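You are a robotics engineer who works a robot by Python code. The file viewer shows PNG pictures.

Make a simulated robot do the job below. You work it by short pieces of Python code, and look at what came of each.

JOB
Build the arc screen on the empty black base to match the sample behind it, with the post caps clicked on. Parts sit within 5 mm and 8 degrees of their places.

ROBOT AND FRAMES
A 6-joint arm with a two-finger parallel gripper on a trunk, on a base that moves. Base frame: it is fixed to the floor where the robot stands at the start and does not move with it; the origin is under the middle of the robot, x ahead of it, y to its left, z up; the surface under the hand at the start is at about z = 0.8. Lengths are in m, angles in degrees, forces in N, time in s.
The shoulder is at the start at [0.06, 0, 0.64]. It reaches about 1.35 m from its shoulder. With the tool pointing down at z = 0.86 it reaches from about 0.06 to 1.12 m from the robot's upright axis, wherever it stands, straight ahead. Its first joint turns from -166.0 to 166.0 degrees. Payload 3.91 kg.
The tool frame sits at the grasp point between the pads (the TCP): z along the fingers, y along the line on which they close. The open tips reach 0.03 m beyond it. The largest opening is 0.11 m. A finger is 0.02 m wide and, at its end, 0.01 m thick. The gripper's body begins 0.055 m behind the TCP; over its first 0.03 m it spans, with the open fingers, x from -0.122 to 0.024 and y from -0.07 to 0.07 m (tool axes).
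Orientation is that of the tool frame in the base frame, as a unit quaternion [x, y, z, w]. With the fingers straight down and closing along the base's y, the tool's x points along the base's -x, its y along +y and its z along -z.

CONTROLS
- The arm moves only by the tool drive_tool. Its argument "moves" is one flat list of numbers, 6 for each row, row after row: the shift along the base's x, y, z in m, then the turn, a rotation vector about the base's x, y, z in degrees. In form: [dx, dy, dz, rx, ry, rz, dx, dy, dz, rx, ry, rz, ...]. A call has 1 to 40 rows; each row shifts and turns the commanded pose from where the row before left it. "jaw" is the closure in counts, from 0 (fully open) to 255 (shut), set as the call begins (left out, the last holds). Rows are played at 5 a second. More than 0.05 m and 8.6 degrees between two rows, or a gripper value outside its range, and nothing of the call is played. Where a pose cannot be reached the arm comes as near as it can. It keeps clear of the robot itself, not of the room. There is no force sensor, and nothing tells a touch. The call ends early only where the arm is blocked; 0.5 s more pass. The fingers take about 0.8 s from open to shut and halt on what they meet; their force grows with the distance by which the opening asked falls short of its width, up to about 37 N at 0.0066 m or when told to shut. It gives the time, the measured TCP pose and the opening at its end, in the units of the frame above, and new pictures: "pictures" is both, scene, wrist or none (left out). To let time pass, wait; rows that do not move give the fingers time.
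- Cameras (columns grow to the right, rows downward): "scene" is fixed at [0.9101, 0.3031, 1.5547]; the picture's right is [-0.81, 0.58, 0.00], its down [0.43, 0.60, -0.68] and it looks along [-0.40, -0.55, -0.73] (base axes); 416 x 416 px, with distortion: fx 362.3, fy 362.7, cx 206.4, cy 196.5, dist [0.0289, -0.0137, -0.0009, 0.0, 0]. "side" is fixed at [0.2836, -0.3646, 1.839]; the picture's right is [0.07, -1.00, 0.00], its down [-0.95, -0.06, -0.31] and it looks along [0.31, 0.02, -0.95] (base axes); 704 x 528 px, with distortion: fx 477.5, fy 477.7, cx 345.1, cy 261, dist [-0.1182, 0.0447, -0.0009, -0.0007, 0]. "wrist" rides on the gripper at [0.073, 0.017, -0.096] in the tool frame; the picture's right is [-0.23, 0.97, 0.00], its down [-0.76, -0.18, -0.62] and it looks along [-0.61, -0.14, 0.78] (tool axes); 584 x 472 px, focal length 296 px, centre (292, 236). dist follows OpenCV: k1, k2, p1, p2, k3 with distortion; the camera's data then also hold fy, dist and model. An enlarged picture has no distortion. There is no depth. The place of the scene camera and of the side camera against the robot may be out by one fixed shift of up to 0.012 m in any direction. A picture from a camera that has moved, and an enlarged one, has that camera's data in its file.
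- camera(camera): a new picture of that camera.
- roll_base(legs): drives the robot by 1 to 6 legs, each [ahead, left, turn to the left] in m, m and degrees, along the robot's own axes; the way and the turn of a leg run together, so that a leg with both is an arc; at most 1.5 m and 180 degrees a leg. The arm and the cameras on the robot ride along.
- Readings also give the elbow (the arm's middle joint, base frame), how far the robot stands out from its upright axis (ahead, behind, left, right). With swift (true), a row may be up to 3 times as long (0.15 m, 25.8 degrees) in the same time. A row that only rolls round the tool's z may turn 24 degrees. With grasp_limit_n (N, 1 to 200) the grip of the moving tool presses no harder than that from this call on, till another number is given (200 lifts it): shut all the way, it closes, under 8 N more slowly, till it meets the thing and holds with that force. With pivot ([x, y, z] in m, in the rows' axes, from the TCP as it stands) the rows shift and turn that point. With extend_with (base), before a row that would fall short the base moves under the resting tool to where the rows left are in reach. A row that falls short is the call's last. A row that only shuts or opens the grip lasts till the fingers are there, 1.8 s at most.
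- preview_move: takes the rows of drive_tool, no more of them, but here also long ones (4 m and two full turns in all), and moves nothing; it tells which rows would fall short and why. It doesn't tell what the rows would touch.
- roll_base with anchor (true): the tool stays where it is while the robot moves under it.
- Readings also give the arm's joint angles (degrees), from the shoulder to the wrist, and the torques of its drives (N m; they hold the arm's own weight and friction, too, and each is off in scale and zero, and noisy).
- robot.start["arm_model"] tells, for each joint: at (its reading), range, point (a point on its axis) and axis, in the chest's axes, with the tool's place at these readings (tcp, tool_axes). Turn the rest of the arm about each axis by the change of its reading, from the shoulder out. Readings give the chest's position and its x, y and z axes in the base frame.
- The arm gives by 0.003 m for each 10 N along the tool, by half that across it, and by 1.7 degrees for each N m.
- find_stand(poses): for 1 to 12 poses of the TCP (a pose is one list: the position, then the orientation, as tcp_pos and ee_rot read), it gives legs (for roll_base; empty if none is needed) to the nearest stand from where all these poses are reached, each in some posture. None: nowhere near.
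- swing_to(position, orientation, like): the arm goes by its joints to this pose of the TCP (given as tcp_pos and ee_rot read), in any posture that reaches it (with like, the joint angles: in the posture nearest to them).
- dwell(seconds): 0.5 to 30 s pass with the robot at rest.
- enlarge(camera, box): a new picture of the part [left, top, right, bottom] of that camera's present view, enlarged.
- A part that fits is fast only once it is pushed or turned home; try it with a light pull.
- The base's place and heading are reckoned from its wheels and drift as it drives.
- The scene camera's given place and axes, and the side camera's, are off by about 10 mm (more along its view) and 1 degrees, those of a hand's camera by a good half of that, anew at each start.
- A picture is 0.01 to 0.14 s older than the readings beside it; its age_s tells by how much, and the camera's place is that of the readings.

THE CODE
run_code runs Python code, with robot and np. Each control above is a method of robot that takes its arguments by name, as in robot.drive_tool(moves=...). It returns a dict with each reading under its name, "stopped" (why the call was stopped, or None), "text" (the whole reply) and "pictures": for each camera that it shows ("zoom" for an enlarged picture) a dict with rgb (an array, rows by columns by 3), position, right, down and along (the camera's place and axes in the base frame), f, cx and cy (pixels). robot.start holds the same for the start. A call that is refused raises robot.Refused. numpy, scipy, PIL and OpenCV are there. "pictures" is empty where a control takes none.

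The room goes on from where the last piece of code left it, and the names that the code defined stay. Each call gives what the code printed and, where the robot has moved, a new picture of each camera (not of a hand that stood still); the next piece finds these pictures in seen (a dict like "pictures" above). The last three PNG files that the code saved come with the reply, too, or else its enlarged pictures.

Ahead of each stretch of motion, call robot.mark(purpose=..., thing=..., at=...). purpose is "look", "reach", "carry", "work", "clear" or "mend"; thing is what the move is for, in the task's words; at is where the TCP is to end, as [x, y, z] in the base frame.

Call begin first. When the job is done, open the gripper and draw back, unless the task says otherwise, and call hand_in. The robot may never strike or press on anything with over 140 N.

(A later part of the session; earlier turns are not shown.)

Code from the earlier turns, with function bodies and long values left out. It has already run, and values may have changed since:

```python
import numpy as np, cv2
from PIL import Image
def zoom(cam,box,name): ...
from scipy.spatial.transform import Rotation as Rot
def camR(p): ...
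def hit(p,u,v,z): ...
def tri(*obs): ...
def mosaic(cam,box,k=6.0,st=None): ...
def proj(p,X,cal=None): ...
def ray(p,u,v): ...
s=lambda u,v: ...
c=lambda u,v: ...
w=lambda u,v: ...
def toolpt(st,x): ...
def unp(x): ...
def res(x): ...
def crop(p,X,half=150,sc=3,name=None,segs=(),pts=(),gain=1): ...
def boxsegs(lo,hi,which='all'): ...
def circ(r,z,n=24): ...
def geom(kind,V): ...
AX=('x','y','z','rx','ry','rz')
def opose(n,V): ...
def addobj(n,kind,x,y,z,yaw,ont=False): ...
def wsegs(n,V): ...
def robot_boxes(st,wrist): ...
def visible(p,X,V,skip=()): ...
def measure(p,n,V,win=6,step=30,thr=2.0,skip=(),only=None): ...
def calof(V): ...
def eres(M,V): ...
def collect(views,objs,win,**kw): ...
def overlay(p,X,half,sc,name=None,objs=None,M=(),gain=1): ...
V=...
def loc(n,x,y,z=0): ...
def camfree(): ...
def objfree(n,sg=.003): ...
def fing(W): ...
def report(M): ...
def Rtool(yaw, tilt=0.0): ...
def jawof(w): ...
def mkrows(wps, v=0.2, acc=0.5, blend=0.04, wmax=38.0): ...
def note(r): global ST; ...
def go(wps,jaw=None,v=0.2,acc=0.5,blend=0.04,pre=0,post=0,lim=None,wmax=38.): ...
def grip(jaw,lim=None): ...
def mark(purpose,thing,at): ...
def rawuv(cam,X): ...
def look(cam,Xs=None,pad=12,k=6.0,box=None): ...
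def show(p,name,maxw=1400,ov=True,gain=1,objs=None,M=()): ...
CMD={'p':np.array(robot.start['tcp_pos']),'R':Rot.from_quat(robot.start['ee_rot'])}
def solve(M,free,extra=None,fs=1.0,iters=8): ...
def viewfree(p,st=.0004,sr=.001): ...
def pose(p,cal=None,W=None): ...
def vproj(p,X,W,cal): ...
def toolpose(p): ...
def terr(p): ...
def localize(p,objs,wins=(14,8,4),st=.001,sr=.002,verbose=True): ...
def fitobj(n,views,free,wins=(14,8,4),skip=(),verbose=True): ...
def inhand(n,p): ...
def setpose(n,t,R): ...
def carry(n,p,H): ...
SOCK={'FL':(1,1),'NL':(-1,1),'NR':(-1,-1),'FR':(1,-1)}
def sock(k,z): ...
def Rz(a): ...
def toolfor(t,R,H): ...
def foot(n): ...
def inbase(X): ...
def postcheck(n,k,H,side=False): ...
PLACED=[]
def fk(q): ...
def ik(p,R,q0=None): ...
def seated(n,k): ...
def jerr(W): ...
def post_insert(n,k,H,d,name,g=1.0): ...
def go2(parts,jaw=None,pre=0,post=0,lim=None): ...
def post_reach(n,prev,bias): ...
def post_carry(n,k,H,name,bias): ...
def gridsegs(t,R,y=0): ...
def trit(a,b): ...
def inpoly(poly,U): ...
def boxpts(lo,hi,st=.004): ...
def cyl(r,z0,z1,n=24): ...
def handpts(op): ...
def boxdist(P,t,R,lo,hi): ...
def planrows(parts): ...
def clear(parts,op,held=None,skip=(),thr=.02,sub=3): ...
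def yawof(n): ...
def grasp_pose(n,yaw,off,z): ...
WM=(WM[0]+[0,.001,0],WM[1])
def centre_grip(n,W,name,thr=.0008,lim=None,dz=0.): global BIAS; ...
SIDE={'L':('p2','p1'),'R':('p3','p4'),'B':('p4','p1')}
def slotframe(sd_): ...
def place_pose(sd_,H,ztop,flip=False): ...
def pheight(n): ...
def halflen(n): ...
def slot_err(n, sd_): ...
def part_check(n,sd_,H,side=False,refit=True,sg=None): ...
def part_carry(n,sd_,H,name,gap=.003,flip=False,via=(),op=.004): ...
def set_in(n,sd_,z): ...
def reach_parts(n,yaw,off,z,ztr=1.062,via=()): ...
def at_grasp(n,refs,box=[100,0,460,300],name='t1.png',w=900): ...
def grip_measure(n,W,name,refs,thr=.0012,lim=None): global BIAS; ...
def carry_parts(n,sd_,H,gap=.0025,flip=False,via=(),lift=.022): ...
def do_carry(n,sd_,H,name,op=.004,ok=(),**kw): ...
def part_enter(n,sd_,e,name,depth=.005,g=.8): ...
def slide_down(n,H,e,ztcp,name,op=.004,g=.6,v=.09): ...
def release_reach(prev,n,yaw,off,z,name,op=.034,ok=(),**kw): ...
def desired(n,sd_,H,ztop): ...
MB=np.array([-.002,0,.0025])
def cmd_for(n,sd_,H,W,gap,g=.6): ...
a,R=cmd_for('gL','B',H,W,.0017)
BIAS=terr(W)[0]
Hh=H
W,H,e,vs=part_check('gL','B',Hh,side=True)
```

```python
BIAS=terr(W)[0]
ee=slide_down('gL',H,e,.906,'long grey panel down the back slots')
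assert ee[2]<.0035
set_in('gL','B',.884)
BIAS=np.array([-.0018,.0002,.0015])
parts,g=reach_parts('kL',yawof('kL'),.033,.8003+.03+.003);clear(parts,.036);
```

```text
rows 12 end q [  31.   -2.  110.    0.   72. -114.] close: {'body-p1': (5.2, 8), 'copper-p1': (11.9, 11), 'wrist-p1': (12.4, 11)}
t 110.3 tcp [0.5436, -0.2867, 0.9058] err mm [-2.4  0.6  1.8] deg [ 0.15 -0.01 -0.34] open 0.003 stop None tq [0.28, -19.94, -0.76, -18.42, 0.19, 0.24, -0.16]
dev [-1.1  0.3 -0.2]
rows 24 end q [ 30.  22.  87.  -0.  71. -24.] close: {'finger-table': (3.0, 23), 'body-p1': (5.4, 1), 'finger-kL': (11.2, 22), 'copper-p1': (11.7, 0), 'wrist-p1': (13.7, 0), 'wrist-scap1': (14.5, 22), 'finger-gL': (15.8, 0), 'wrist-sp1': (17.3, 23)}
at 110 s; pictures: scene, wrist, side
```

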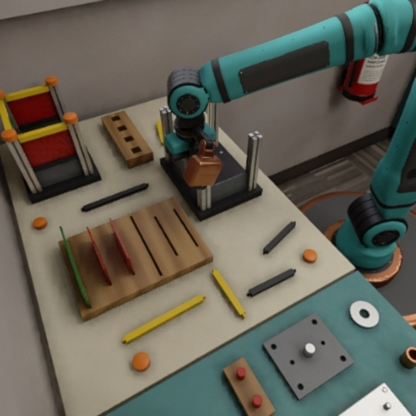

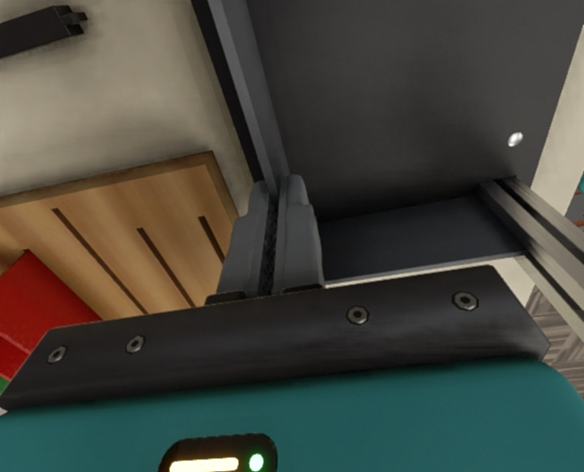

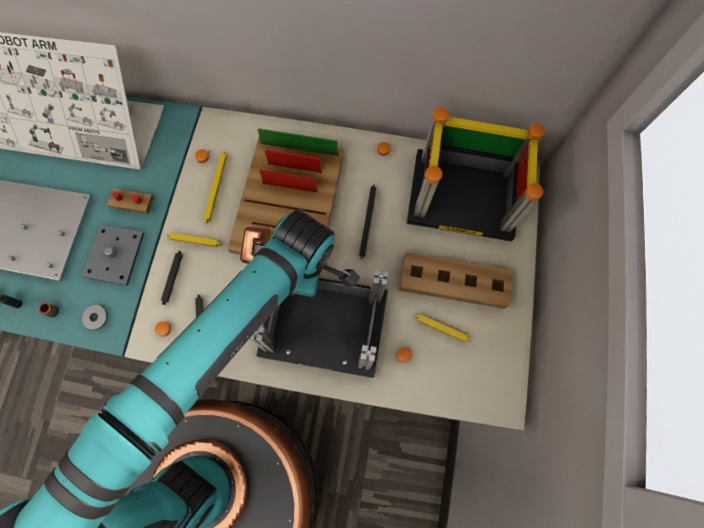

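```python
release_reach('long grey panel','kL',yawof('kL'),.033,.8003+.03+.003,'long black rail',op=.036)
W=at_grasp('kL',['prack','sample','cC','sp1','sp2'],box=[60,0,500,300])
```

```text
rows 24 end q [ 30.  22.  87.  -0.  71. -24.] close: {'finger-table': (3.0, 23), 'body-p1': (5.4, 1), 'finger-kL': (11.2, 22), 'copper-p1': (11.7, 0), 'wrist-p1': (13.7, 0), 'wrist-scap1': (14.5, 22), 'finger-gL': (15.8, 0), 'wrist-sp1': (17.3, 23)}
t 110.8 tcp [0.5438, -0.286, 0.9071] err mm [-2.2  1.3  3.1] deg [ 0.15 -0.01 -0.18] open 0.0362 stop None tq [0.09, -18.99, -0.8, -17.96, 0.12, 0.06, -0.25]
t 116.1 tcp [0.747, -0.4028, 0.8353] err mm [-4.2  0.7  3.5] deg [ 0.34 -0.13 -0.11] open 0.0362 stop None tq [1.14, -38.23, -0.82, -18.36, 0.12, -0.27, -0.03]
w35 n 34 med 0.35 d [-0.22 -0.03 -0.06 -0.35  0.84 -0.67] sd [0.06 0.09 0.05 0.14 0.08 0.07]
tool err (array([-0.0042, -0.0005,  0.0021]), array([-0.0643, -0.0984, -0.1944])) in hand [0.0308 0.0009 0.0336]
at 116 s; pictures: scene, wrist, side, t1.png
```

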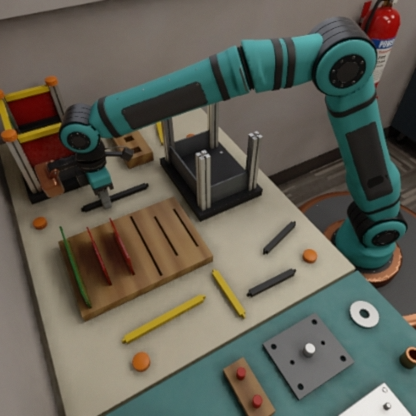

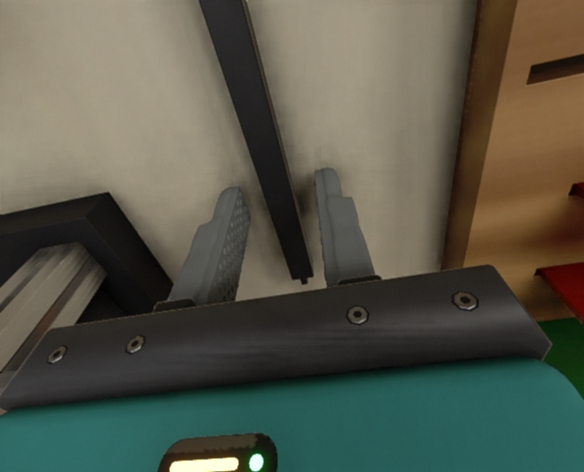

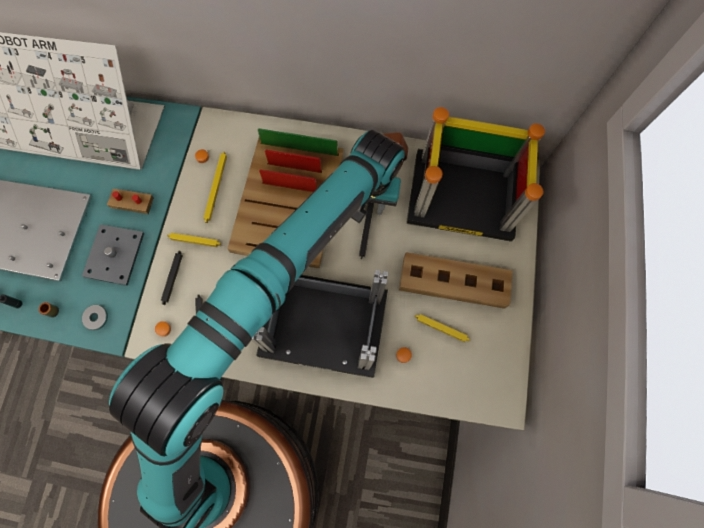

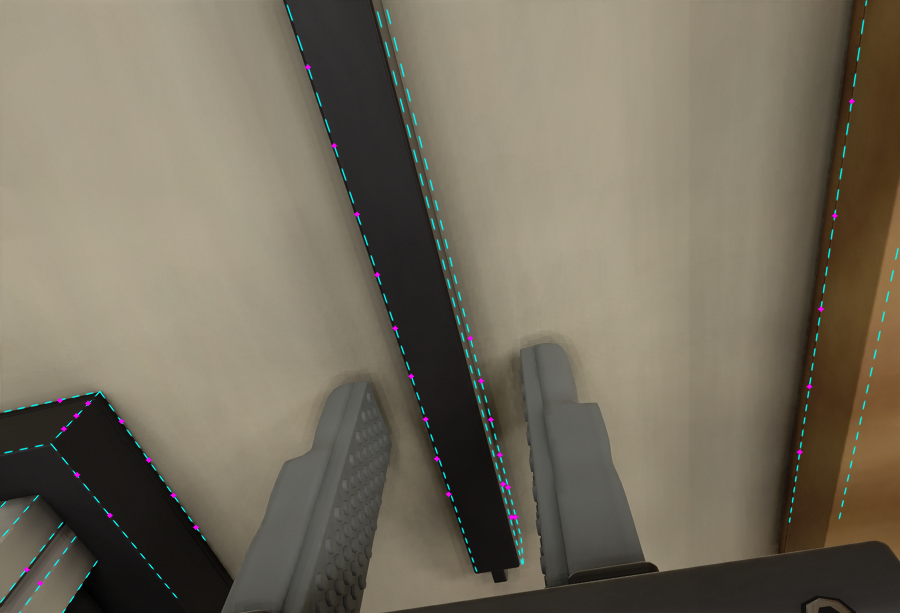

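```python
_geom0=geom
def geom(kind,V):
    if kind[:4]=='rail':
        L=V['railL'+kind[4]];b=.0004;t=V['tw']/2;tl=V['tl']
        lo,hi=[-L/2,-V['rw']/2+b,b],[L/2,V['rw']/2-b,V['rh']-b]
        return [(lo,hi),([-L/2-tl,-t,0.001],[L/2+tl,t,V['rh']-.001])],boxsegs(lo,hi)
    return _geom0(kind,V)
V['rw']=.014;V['rh']=.014
def toolposeW(p,W_):
    R=camR(p)@WM[1].T;t=np.array(p['position'])-R@WM[0];k=p['id']
    d=np.array([W_[k+'.'+str(i)] for i in range(6)]);c=np.array(p['st']['tcp_pos']);Q=Rot.from_rotvec(d[:3]).as_matrix();return c+Q@(t-c)+d[3:],Q@R
def jointfit(n,W,vs,H,ref,sg,wins=(8,5,3)):
    def tie(W_):
        t,R=toolposeW(W,W_);to,Ro=opose(n,W_);return np.r_[R.T@(to-t)-H[0],Rot.from_matrix(R.T@Ro@H[1].as_matrix().T).as_rotvec()]/sg
    for win in wins:
        M=collect([W],ref,4)+collect(vs,[n],win);fr=viewfree(W,.001,.002);fr.update({n+'.'+a:.02 for a in AX});sd=solve(M,fr,tie,iters=3,fs=max(1,win/5))
    M=[m for m in M if m[1]==n];report(M);return M
def part_check(n,sd_,H,side=False,sg=None):
    W=look('wrist',box=[130,0,450,300],k=4);carry(n,W,H)
    ref=['base','prack']+[o for o in PLACED if o!=n]
    localize(W,['base','prack']+list(SIDE[sd_]),wins=(16,9),verbose=False);localize(W,ref,wins=(6,4));carry(n,W,H);e0=slot_err(n,sd_)
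    print('by hand: along %.2f'%(e0['along']*1e3),'across',(e0['across']*1e3).round(2),'up',(e0['up']*1e3).round(2))
    P_=[opose(o,V)[0] for o in SIDE[sd_]];pts=[q+[0,0,dz] for q in P_ for dz in(-.02,pheight(n)+.02)]
    vs=[W,look('scene',pts,pad=5)]
    if side: vs.append(look('side',pts,pad=5))
    M=jointfit(n,W,vs,H,ref,np.array(sg or [.001,.0001,.0007,.004,.006,.001]))
    e=slot_err(n,sd_);print('along %.2f'%(e['along']*1e3),'across',(e['across']*1e3).round(2),'up',(e['up']*1e3).round(2),'tool err',terr(W))
    L=[(W,P_[0],130)]*(sd_!='B')+[(v_,q,50) for v_ in vs[1:] for q in P_][:3]
    Image.fromarray(np.hstack([overlay(p,q+(sum(P_)/2-q)/np.linalg.norm(sum(P_)/2-q)*.012,h,440/2/h,M=M,gain=1.5) for p,q,h in L])).save('t1.png')
    H2=inhand(n,W);print('H',H2[0],(Rtool(0)*H2[1]).as_rotvec(degrees=True).round(2))
    return W,H2,e,vs
H=centre_grip('kL',W,'long black rail',thr=.003);print(H[0],(Rtool(0)*H[1]).as_rotvec(degrees=True))
BIAS=np.array([-.0025,0,.0027])
do_carry('kL','B',H,'long black rail to the back posts',op=.014,lift=.03)
W,H,e,vs=part_check('kL','B',H,side=True);show(W,'t2.png',800,gain=1.4);
```

```text
t 117.2 tcp [0.7468, -0.403, 0.8356] err mm [-4.4  0.5  3.8] deg [-0.02 -0.46 -0.22] open 0.0129 stop None tq [-1.34, -39.86, -0.85, -18.79, 0.32, -0.2, -0.17]
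[0.0308 0.     0.0336] [0.     0.1048 0.    ]
rows 25 end q [  31.   -3.   98.    0.   85. -115.] close: {'held-p1': (2.7, 23), 'held-p4': (2.7, 24), 'held-table': (3.3, 0), 'finger-table': (6.7, 0), 'wrist-scap1': (14.3, 0), 'wrist-sp1': (17.0, 0)}
t 122.9 tcp [0.546, -0.2929, 1.0288] err mm [-0.2  0.2  1.9] deg [ 0.3   0.07 -0.18] open 0.0129 stop None tq [0.19, -18.97, -0.94, -18.8, 0.13, 0.07, -0.11]
w36 n 98 med 0.36 d [ 0.04 -0.04 -0.12  0.62  0.49  0.02] sd [0.08 0.05 0.02 0.16 0.27 0.2 ]
by hand: along -0.11 across [-1.64 -2.16] up [1.57 2.17]
kL [ 0.542  -0.3237  0.9942] [-0.07 -0.06 83.36] w36:14/0.29 scene:6/0.40 side:2/0.13
along 0.07 across [-1.47 -2.04] up [0.59 0.79] tool err (array([-0.0004, -0.0004,  0.0021]), array([ 0.2023,  0.1602, -0.1604]))
H [0.0306 0.0002 0.0347] [-0.25  0.23 -0.01]
at 123 s; pictures: scene, wrist, side, t1.png, t2.png
```

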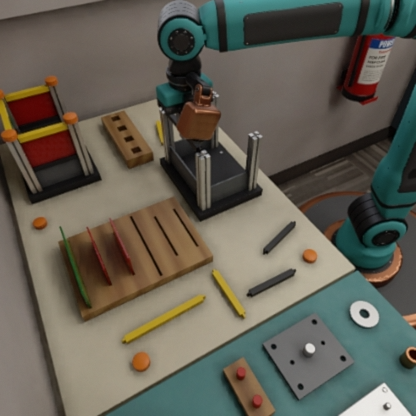

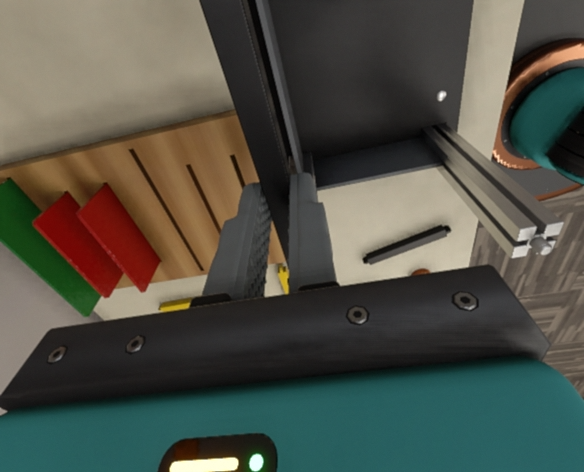

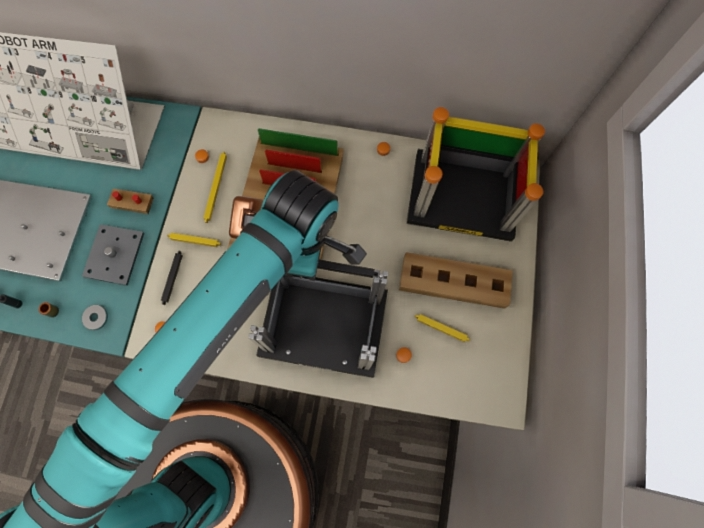

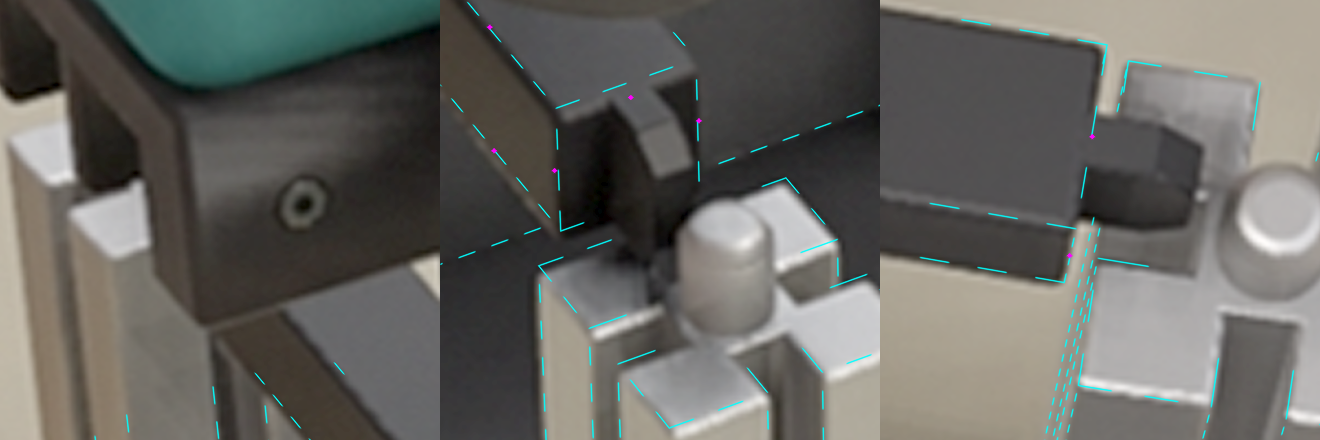

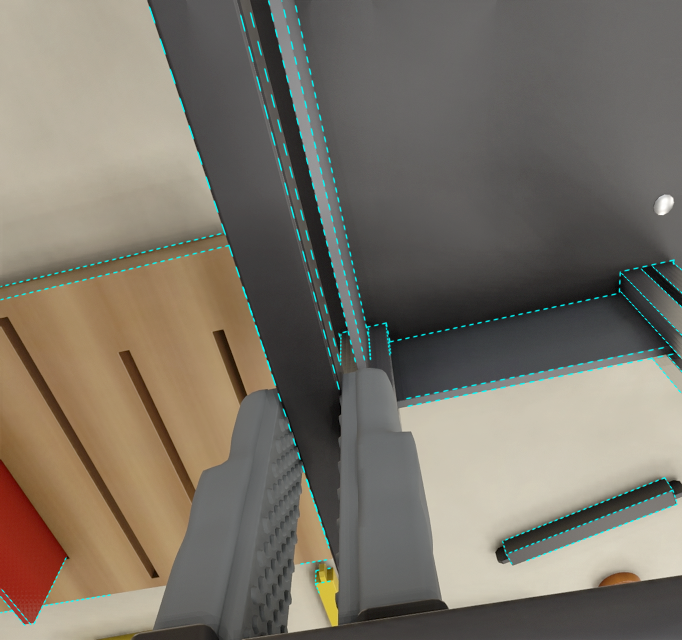

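```python
def part_trim(n,sd_,H,W,name,gap=.0013,g=.6):
    t,R=toolpose(W);td,Rd=desired(n,sd_,H,.9935+pheight(n)+gap);err=t-CMD['p'];B=MB+g*(err-MB);B[2]=err[2]
    dv=(Rd*R.inv()).as_rotvec(degrees=True);dv[:2]*=abs(dv[:2])>.3;dR=Rot.from_rotvec(dv,degrees=True);print('shift',((td-B-CMD['p'])*1e3).round(2),'turn',dv.round(2))
    mark('carry',name,td);go([(td-B,dR*CMD['R'])],v=.012,acc=.05,post=3)
Hh=H
part_trim('kL','B',H,W,'long black rail to the back slots')
W,H,e,vs=part_check('kL','B',Hh,side=True)
```

```text
shift [-1.16 -0.    0.58] turn [-0.    0.    0.17]
t 124.0 tcp [0.5444, -0.2946, 1.0313] err mm [-0.6 -1.5  3.8] deg [ 0.14  0.08 -0.36] open 0.0129 stop None tq [0.15, -19.91, -0.91, -18.88, 0.16, -0.04, -0.18]
w37 n 95 med 0.35 d [-0.02  0.04 -0.11 -0.29 -0.02 -0.06] sd [0.08 0.05 0.02 0.17 0.27 0.21]
by hand: along 0.11 across [-0.25 -0.83] up [1.91 2.02]
kL [ 0.5409 -0.3234  0.9954] [-0.15  0.09 83.34] w37:15/0.43 scene:7/0.87 side:2/0.14
along 0.24 across [-0.28 -0.9 ] up [2.   1.72] tool err (array([-0.0004, -0.0003,  0.0027]), array([ 0.1885,  0.1274, -0.3383]))
H [0.0305 0.0002 0.0348] [-0.3   0.37 -0.03]
at 124 s; pictures: scene, wrist, side, t1.png
```

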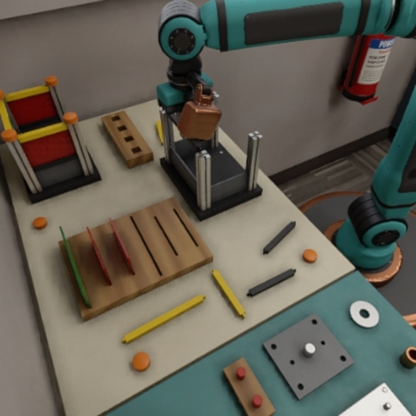

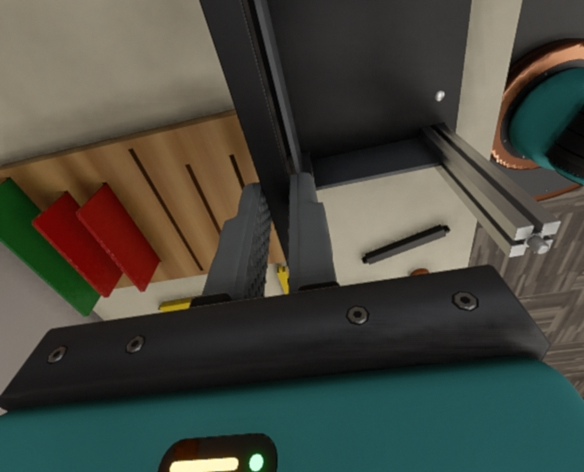

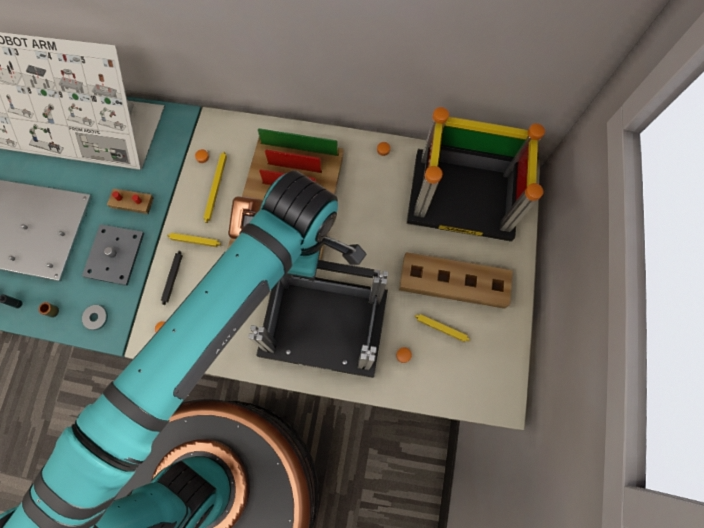

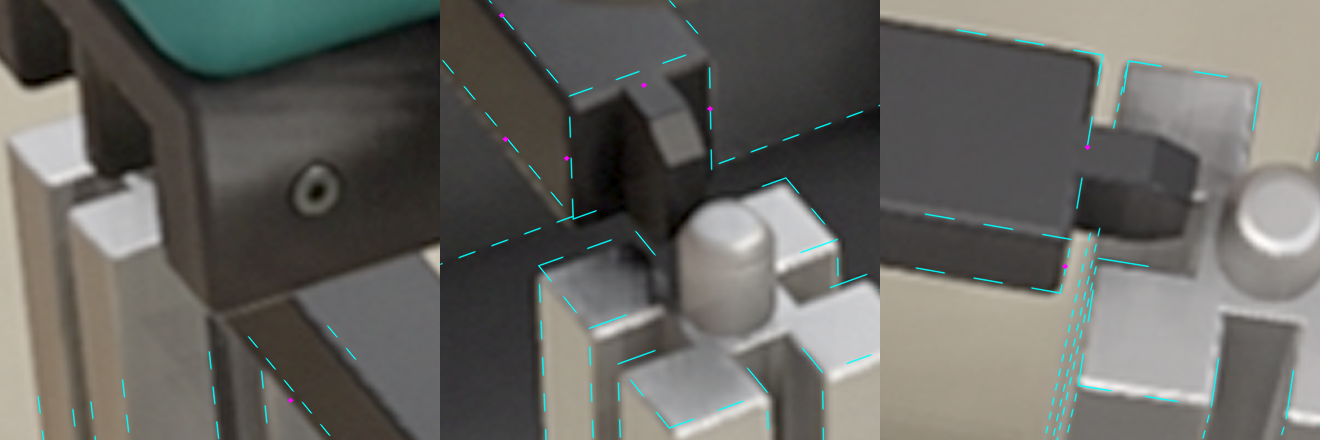

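```python
BIAS=terr(W)[0];Hh=H
part_enter('kL','B',e,'long black rail into the back slots',depth=.007,g=.9)
W,H,e,vs=part_check('kL','B',Hh,side=True)
```

```text
t 125.9 tcp [0.5443, -0.2919, 1.0218] err mm [-0.2  1.3  3.1] deg [ 0.31  0.23 -0.03] open 0.0129 stop None tq [1.02, -19.87, -0.74, -18.54, 0.14, -0.15, -0.12]
w38 n 96 med 0.35 d [-0.05  0.02 -0.12  0.02 -1.22  0.65] sd [0.08 0.05 0.02 0.14 0.26 0.19]
by hand: along 1.14 across [-0.18  0.7 ] up [-7.42 -7.6 ]
kL [ 0.5401 -0.3225  0.9861] [-0.14  0.23 83.8 ] w38:15/0.33 scene:3/0.45 side:2/0.16
along 1.01 across [-0.18  0.69] up [-7.04 -7.79] tool err (array([-0.0008,  0.0009,  0.0022]), array([ 0.2293,  0.1797, -0.0268]))
H [0.0306 0.0002 0.0346] [-0.34  0.54 -0.04]
at 126 s; pictures: scene, wrist, side, t1.png
```

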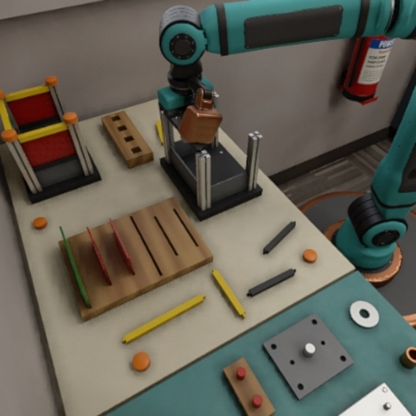

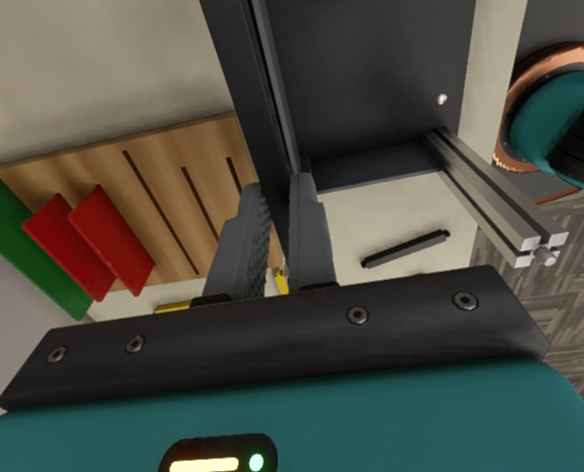

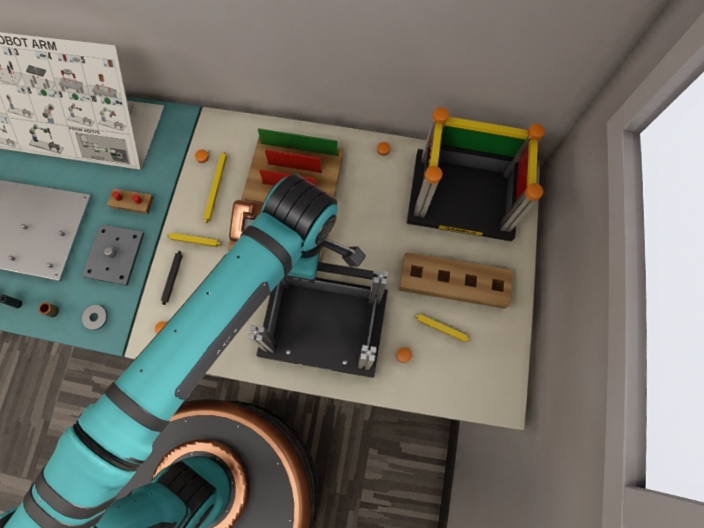

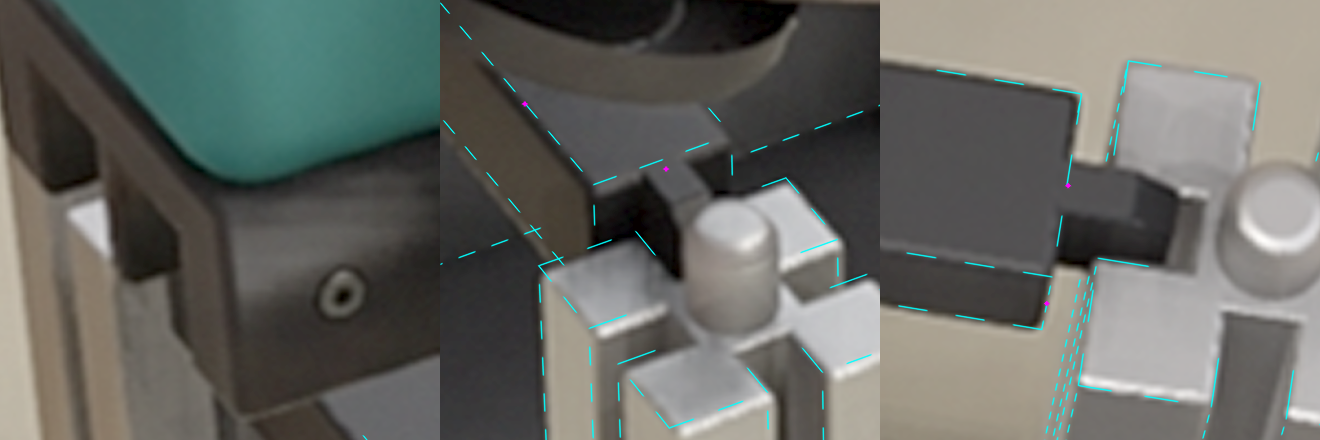

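```python
BIAS=terr(W)[0]
ee=slide_down('kL',H,e,.884+H[0][2]+.0003,'long black rail down onto the grey panel',op=.014)
assert ee[2]<.0035
set_in('kL','B',.884)
BIAS=np.array([-.0012,.0003,.0025])
release_reach('long black rail','k1',yawof('k1'),.004,.8003+.03+.003,'short black rail',op=.036)
W=at_grasp('k1',['prack','base','k2','y1','p1'],box=[60,0,500,300])
```

```text
rows 9 end q [  31.   -2.  108.    0.   74. -115.] close: {'copper-p1': (6.0, 8), 'finger-gL': (6.9, 8), 'body-p1': (11.1, 6)}
t 128.0 tcp [0.5431, -0.2923, 0.9197] err mm [-1.5  1.5  3. ] deg [ 0.23  0.16 -0.03] open 0.0129 stop None tq [0.12, -18.37, -1.18, -17.74, 0.41, 0.2, -0.31]
dev [-0.7  0.7  0.8]
rows 22 end q [  6. -16. 130.  -0.  66. -17.] close: {'finger-table': (3.0, 21), 'copper-p1': (5.4, 0), 'finger-kL': (11.1, 0), 'finger-k1': (11.4, 20), 'body-p1': (11.7, 1), 'finger-gL': (17.3, 0)}
t 128.7 tcp [0.5445, -0.2926, 0.9181] err mm [-0.1  1.2  1.4] deg [0.4  0.31 0.06] open 0.0357 stop None tq [-0.29, -19.33, -0.39, -18.65, 0.12, -0.08, -0.24]
t 134.2 tcp [0.4578, -0.0451, 0.835] err mm [-0.6  1.3  4.2] deg [ 0.03 -0.34  0.23] open 0.0357 stop None tq [0.24, -6.93, -0.95, -18.48, -0.02, -0.25, -0.19]
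w39 n 47 med 0.57 d [-0.07 -0.06 -0.13 -0.34 -0.56 -1.14] sd [0.08 0.11 0.05 0.08 0.05 0.28]
tool err (array([-0.0002,  0.001 ,  0.004 ]), array([-0.0519, -0.4428,  0.1158])) in hand [ 0.0053 -0.0004  0.0345]
at 134 s; pictures: scene, wrist, side, t1.png
```

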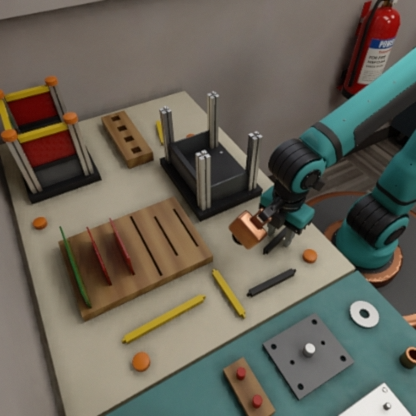

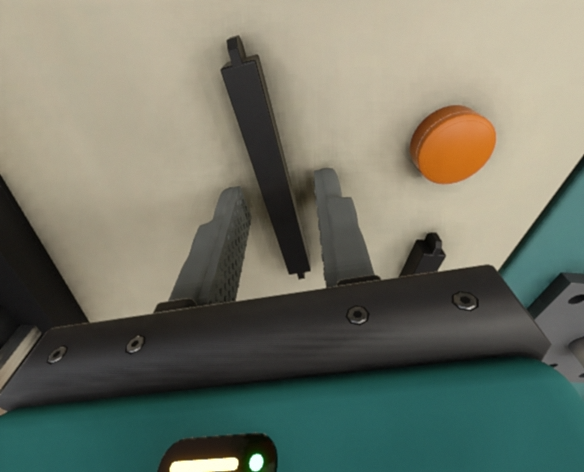

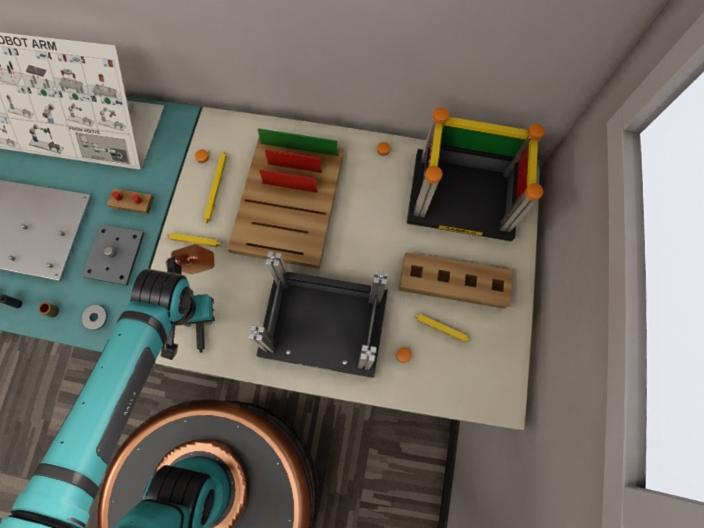

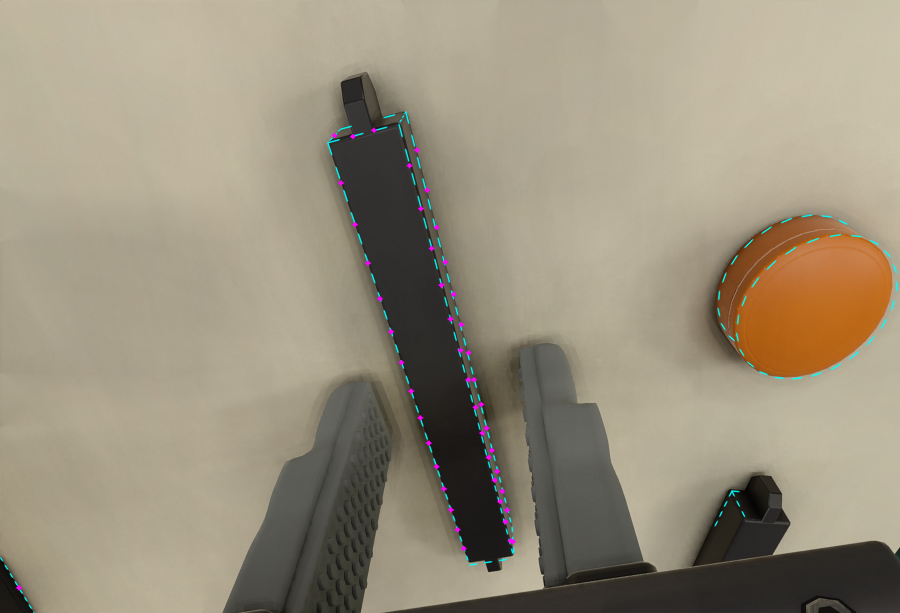

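```python
def survey(name='t2.png',zlo=.82,objs=(),posts=True):
    pts=[sock(k,z) for k in SOCK for z in(zlo,1.015)]
    Sp=look('side',pts,pad=9);Cp=look('scene',pts,pad=9)
    if posts:
        for n,k in(('p1','FL'),('p2','NL'),('p3','NR'),('p4','FR')):
            M=fitobj(n,[Sp,Cp],dict(x=.0007,y=.0007,z=.0002,rx=.003,ry=.003,rz=.01),wins=(6,4),verbose=False);print(n,'top off',((opose(n,V)[0]-sock(k,.9935))*1e3).round(2),np.degrees([V[n+'.'+a] for a in AX[3:]]).round(2),[len(m[2]) for m in M])
    for n in objs: M=fitobj(n,[Sp,Cp],dict(x=.0006,y=.0006,z=.002,rx=.01,ry=.005,rz=.004),wins=(7,4),verbose=False);report(M)
    a=show(Sp,None,900,gain=1.4);b=show(Cp,None,900,gain=1.4);h=min(a.shape[0],b.shape[0]);Image.fromarray(np.hstack([a[:h],b[:h]])).save(name);return Sp,Cp
Sp,Cp=survey(objs=['kL'])
H=centre_grip('k1',W,'short black rail',thr=.003);print(H[0],(Rtool(0)*H[1]).as_rotvec(degrees=True))
MB=np.array([-.0012,.0005,.003]);BIAS=MB.copy()
do_carry('k1','R',H,'short black rail to the right posts',op=.014,lift=.03)
W,H,e,vs=part_check('k1','R',H)
```

```text
p1 top off [-0.16  0.19 -0.29] [ 0.03 -0.05 -6.83] [36, 75]
p2 top off [-0.25 -0.17  0.  ] [-0.05 -0.03 -6.26] [33, 1]
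p3 top off [ 0.15  0.11 -0.17] [ 0.02 -0.01 -6.57] [23, 63]
p4 top off [-0.07  0.14 -0.29] [-0.   -0.   -5.85] [33, 64]
kL [ 0.5402 -0.3228  0.8838] [ 0.07  0.09 83.7 ] side:46/0.38 scene:24/0.35
t 134.9 tcp [0.458, -0.0454, 0.835] err mm [-0.4  1.   4.2] deg [ 0.15 -0.33  0.23] open 0.0124 stop None tq [0.23, -6.68, -0.27, -17.05, 0.25, -0.44, -0.27]
[0.0053 0.     0.0345] [0.     0.4258 0.    ]
rows 22 end q [ 46.  -2.  96.   0.  85. -39.] close: {'held-table': (1.6, 0), 'held-p4': (2.7, 20), 'held-p3': (2.7, 21), 'finger-table': (6.1, 0)}
t 140.6 tcp [0.4659, -0.4146, 1.03] err mm [-0.1  1.2  2.4] deg [-0.   -0.49 -0.29] open 0.0124 stop None tq [-0.52, -20.22, -0.15, -18.36, 0.21, -0.3, -0.16]
w40 n 97 med 0.26 d [-0.03  0.07 -0.03  0.3   0.03  0.35] sd [0.03 0.05 0.03 0.06 0.09 0.25]
by hand: along 2.02 across [ 0.24 -0.19] up [0.87 1.72]
k1 [ 0.4621 -0.4149  0.9936] [ 0.   -0.48 -6.67] w40:19/0.39 scene:15/0.26
along 2.40 across [ 0.25 -0.19] up [-0.46  0.59] tool err (array([0.0005, 0.0002, 0.0015]), array([ 0.0393, -0.4738, -0.1866]))
H [0.0049 0.0001 0.0354] [-0.09  0.41 -0.01]
at 141 s; pictures: scene, wrist, side, t2.png, t1.png
```

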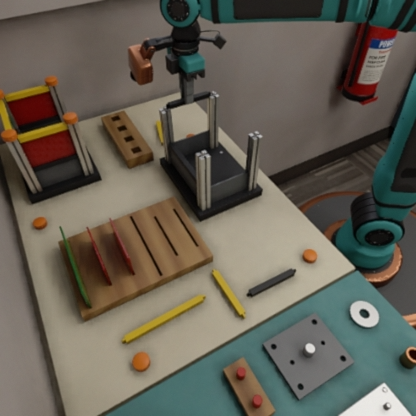

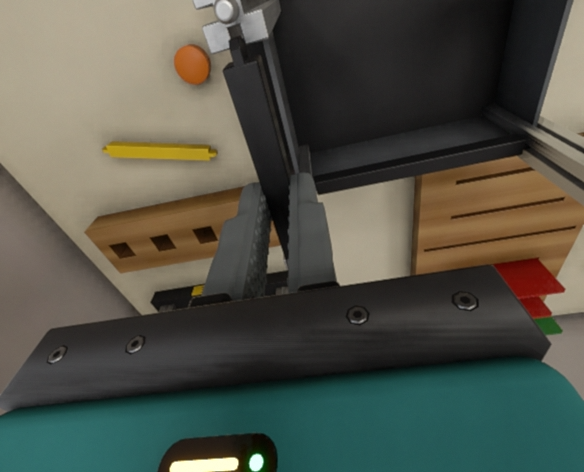

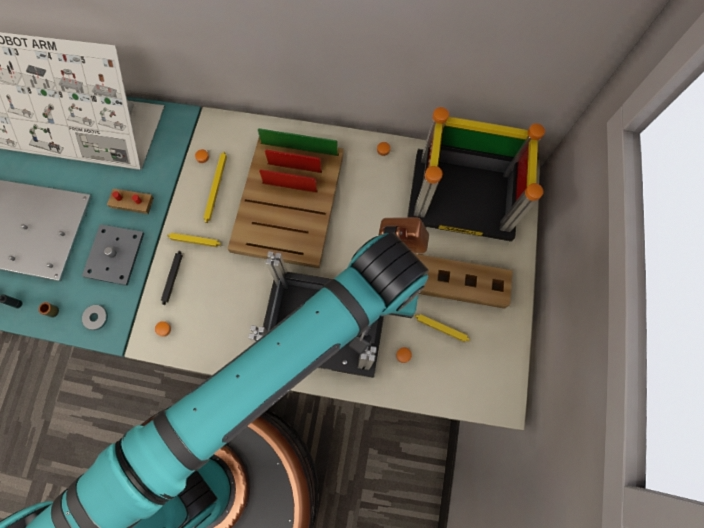

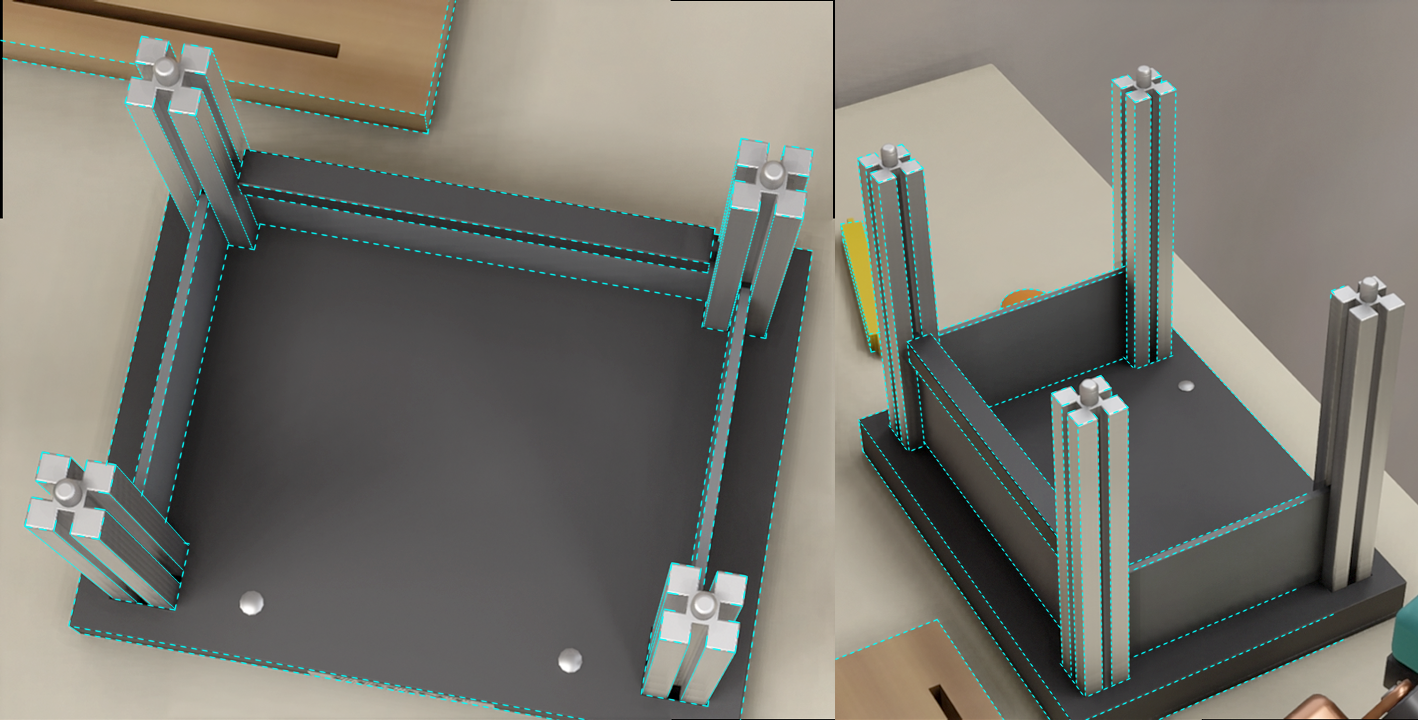

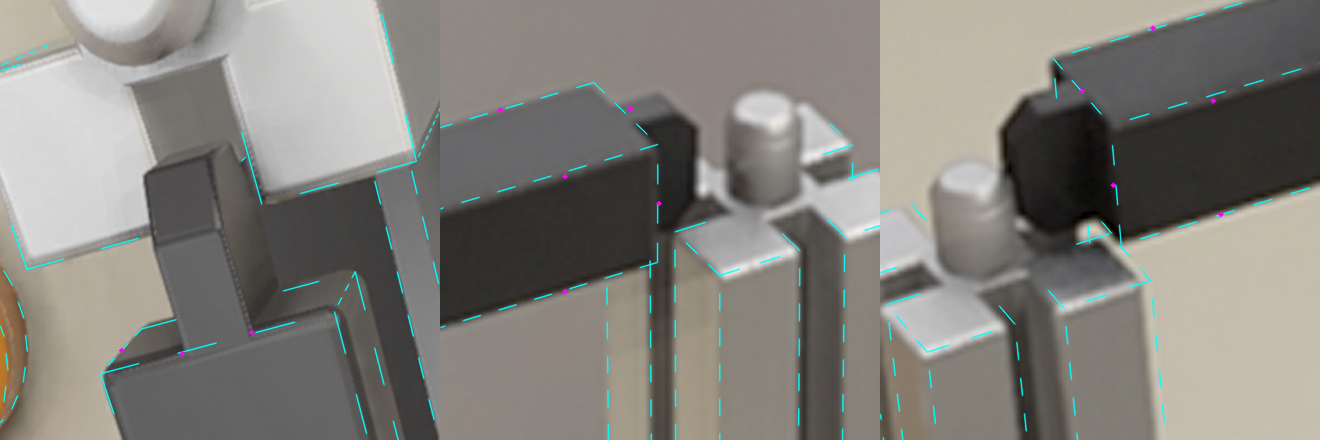

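```python
BIAS=terr(W)[0];Hh=H
part_enter('k1','R',e,'short black rail into the right slots',depth=.007,g=.8)
W,H,e,vs=part_check('k1','R',Hh)
```

```text
t 141.8 tcp [0.4637, -0.4156, 1.0231] err mm [-0.4 -0.   2.6] deg [ 0.12 -0.38  0.12] open 0.0124 stop None tq [0.48, -20.79, -0.77, -19.04, 0.17, -0.23, -0.21]
w41 n 94 med 0.26 d [-0.01  0.03 -0.04  0.93  0.23  0.77] sd [0.03 0.05 0.03 0.07 0.08 0.23]
by hand: along -1.33 across [-0.12  0.57] up [-6.35 -5.57]
k1 [ 0.4585 -0.4144  0.9873] [-0.   -0.41 -6.15] w41:22/0.51 scene:15/0.33
along -1.28 across [-0.15  0.57] up [-6.64 -5.74] tool err (array([-0.0012,  0.0006,  0.0023]), array([ 0.0727, -0.3907,  0.1746]))
H [0.0049 0.0001 0.0354] [-0.12  0.4  -0.01]
at 142 s; pictures: scene, wrist, side, t1.png
```

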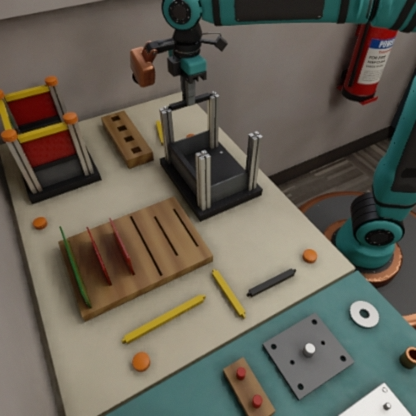

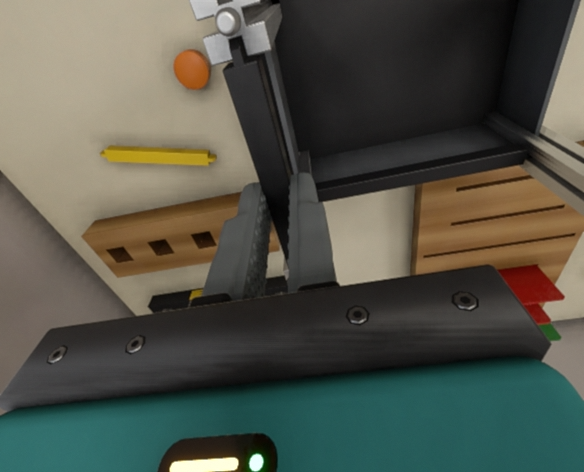

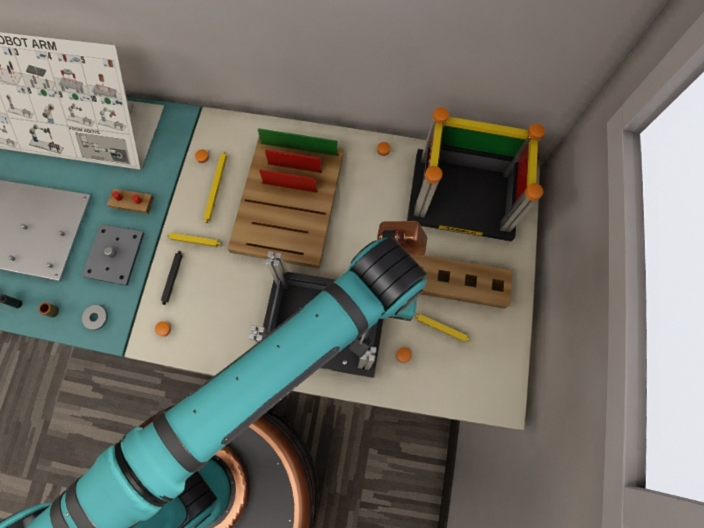

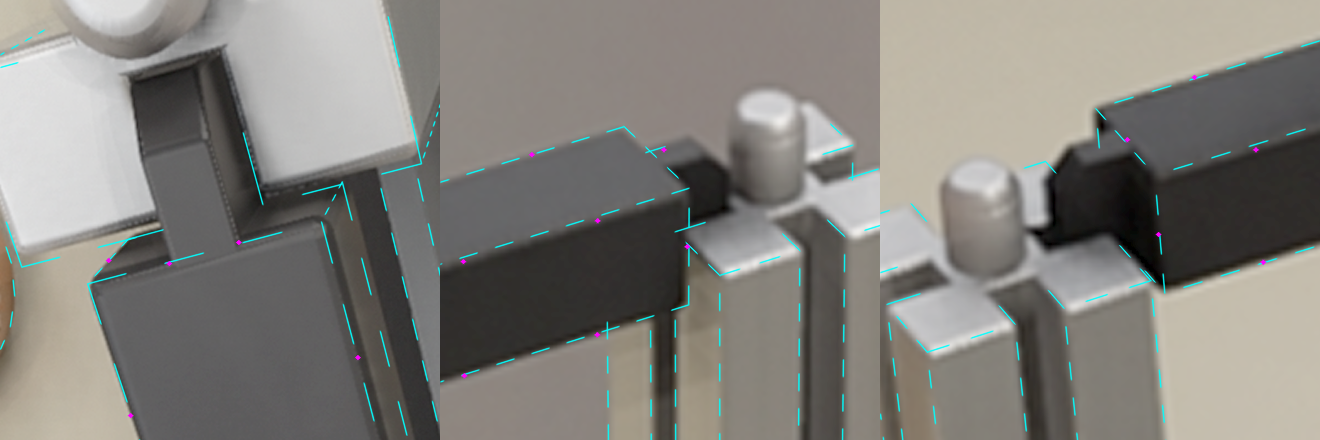

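```python
BIAS=terr(W)[0]
ee=slide_down('k1',H,e,.884+H[0][2]+.0003,'short black rail down onto the right grey panel',op=.014,g=.7)
assert ee[2]<.0035
set_in('k1','R',.884)
BIAS=np.array([-.0008,.0006,.0033])
release_reach('short black rail','k2',yawof('k2'),.0045,.8003+.03+.0025,'second short black rail',op=.036)
W=at_grasp('k2',['prack','y1','yL','cB'],box=[60,0,500,300])
```

```text
rows 9 end q [ 46.  -1. 107.   0.  73. -40.] close: {'finger-g2': (7.4, 8), 'camera-p3': (7.8, 8), 'body-p4': (8.3, 6), 'copper-p4': (8.9, 8)}
t 144.0 tcp [0.465, -0.4167, 0.9196] err mm [ 0.  -0.9  2.2] deg [ 0.12 -0.38  0.12] open 0.0124 stop None tq [0.43, -20.02, -0.71, -18.33, 0.12, -0.1, -0.2]
dev [ 1.2 -1.5 -0.1]
rows 23 end q [ -4.  -6. 122.  -0.  64.  11.] close: {'finger-table': (2.5, 22), 'body-p4': (7.9, 0), 'copper-p4': (9.3, 0), 'camera-p3': (11.2, 0), 'finger-k1': (11.3, 0), 'finger-k2': (11.4, 21), 'finger-g2': (18.2, 0)}
t 144.6 tcp [0.4652, -0.4171, 0.9192] err mm [ 0.2 -1.3  1.8] deg [ 0.12 -0.27  0.12] open 0.0356 stop None tq [0.02, -21.04, -0.74, -17.61, 0.33, -0.43, -0.16]
t 150.4 tcp [0.5557, 0.0335, 0.8317] err mm [-1.1  1.8  2.2] deg [-0.37 -0.32 -0.06] open 0.0356 stop None tq [0.63, -15.59, -0.58, -17.61, 0.11, -0.28, -0.19]
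Traceback (most recent call last):
  File "code72", line 8, in <module>
    W=at_grasp('k2',['prack','y1','yL','cB'],box=[60,0,500,300])
  File "code57", line 14, in at_grasp
    W=look('wrist',box=box,k=4);localize(W,[o for o in refs if o!=n],wins=(16,8),verbose=False);M=localize(W,refs+[n],wins=(8,4));print('tool err',terr(W),'in hand',inhand(n,W)[0]);show(W,name,w,M=M);return W
                                ~~~~~~~~^^^^^^^^^^^^^^^^^^^^^^^^^^^^^^^^^^^^^^^^^^^^^^^^^^^^^^^
  File "code22", line 5, in localize
    M=collect([p],objs,win);sd=solve(M,free,iters=3,fs=max(1,win/5))
                               ~~~~~^^^^^^^^^^^^^^^^^^^^^^^^^^^^^^^^
ValueError: need at least one array to concatenate
at 150 s; pictures: scene, wrist, side, 670_zoom.png, 671_zoom.png, 672_zoom.png
```

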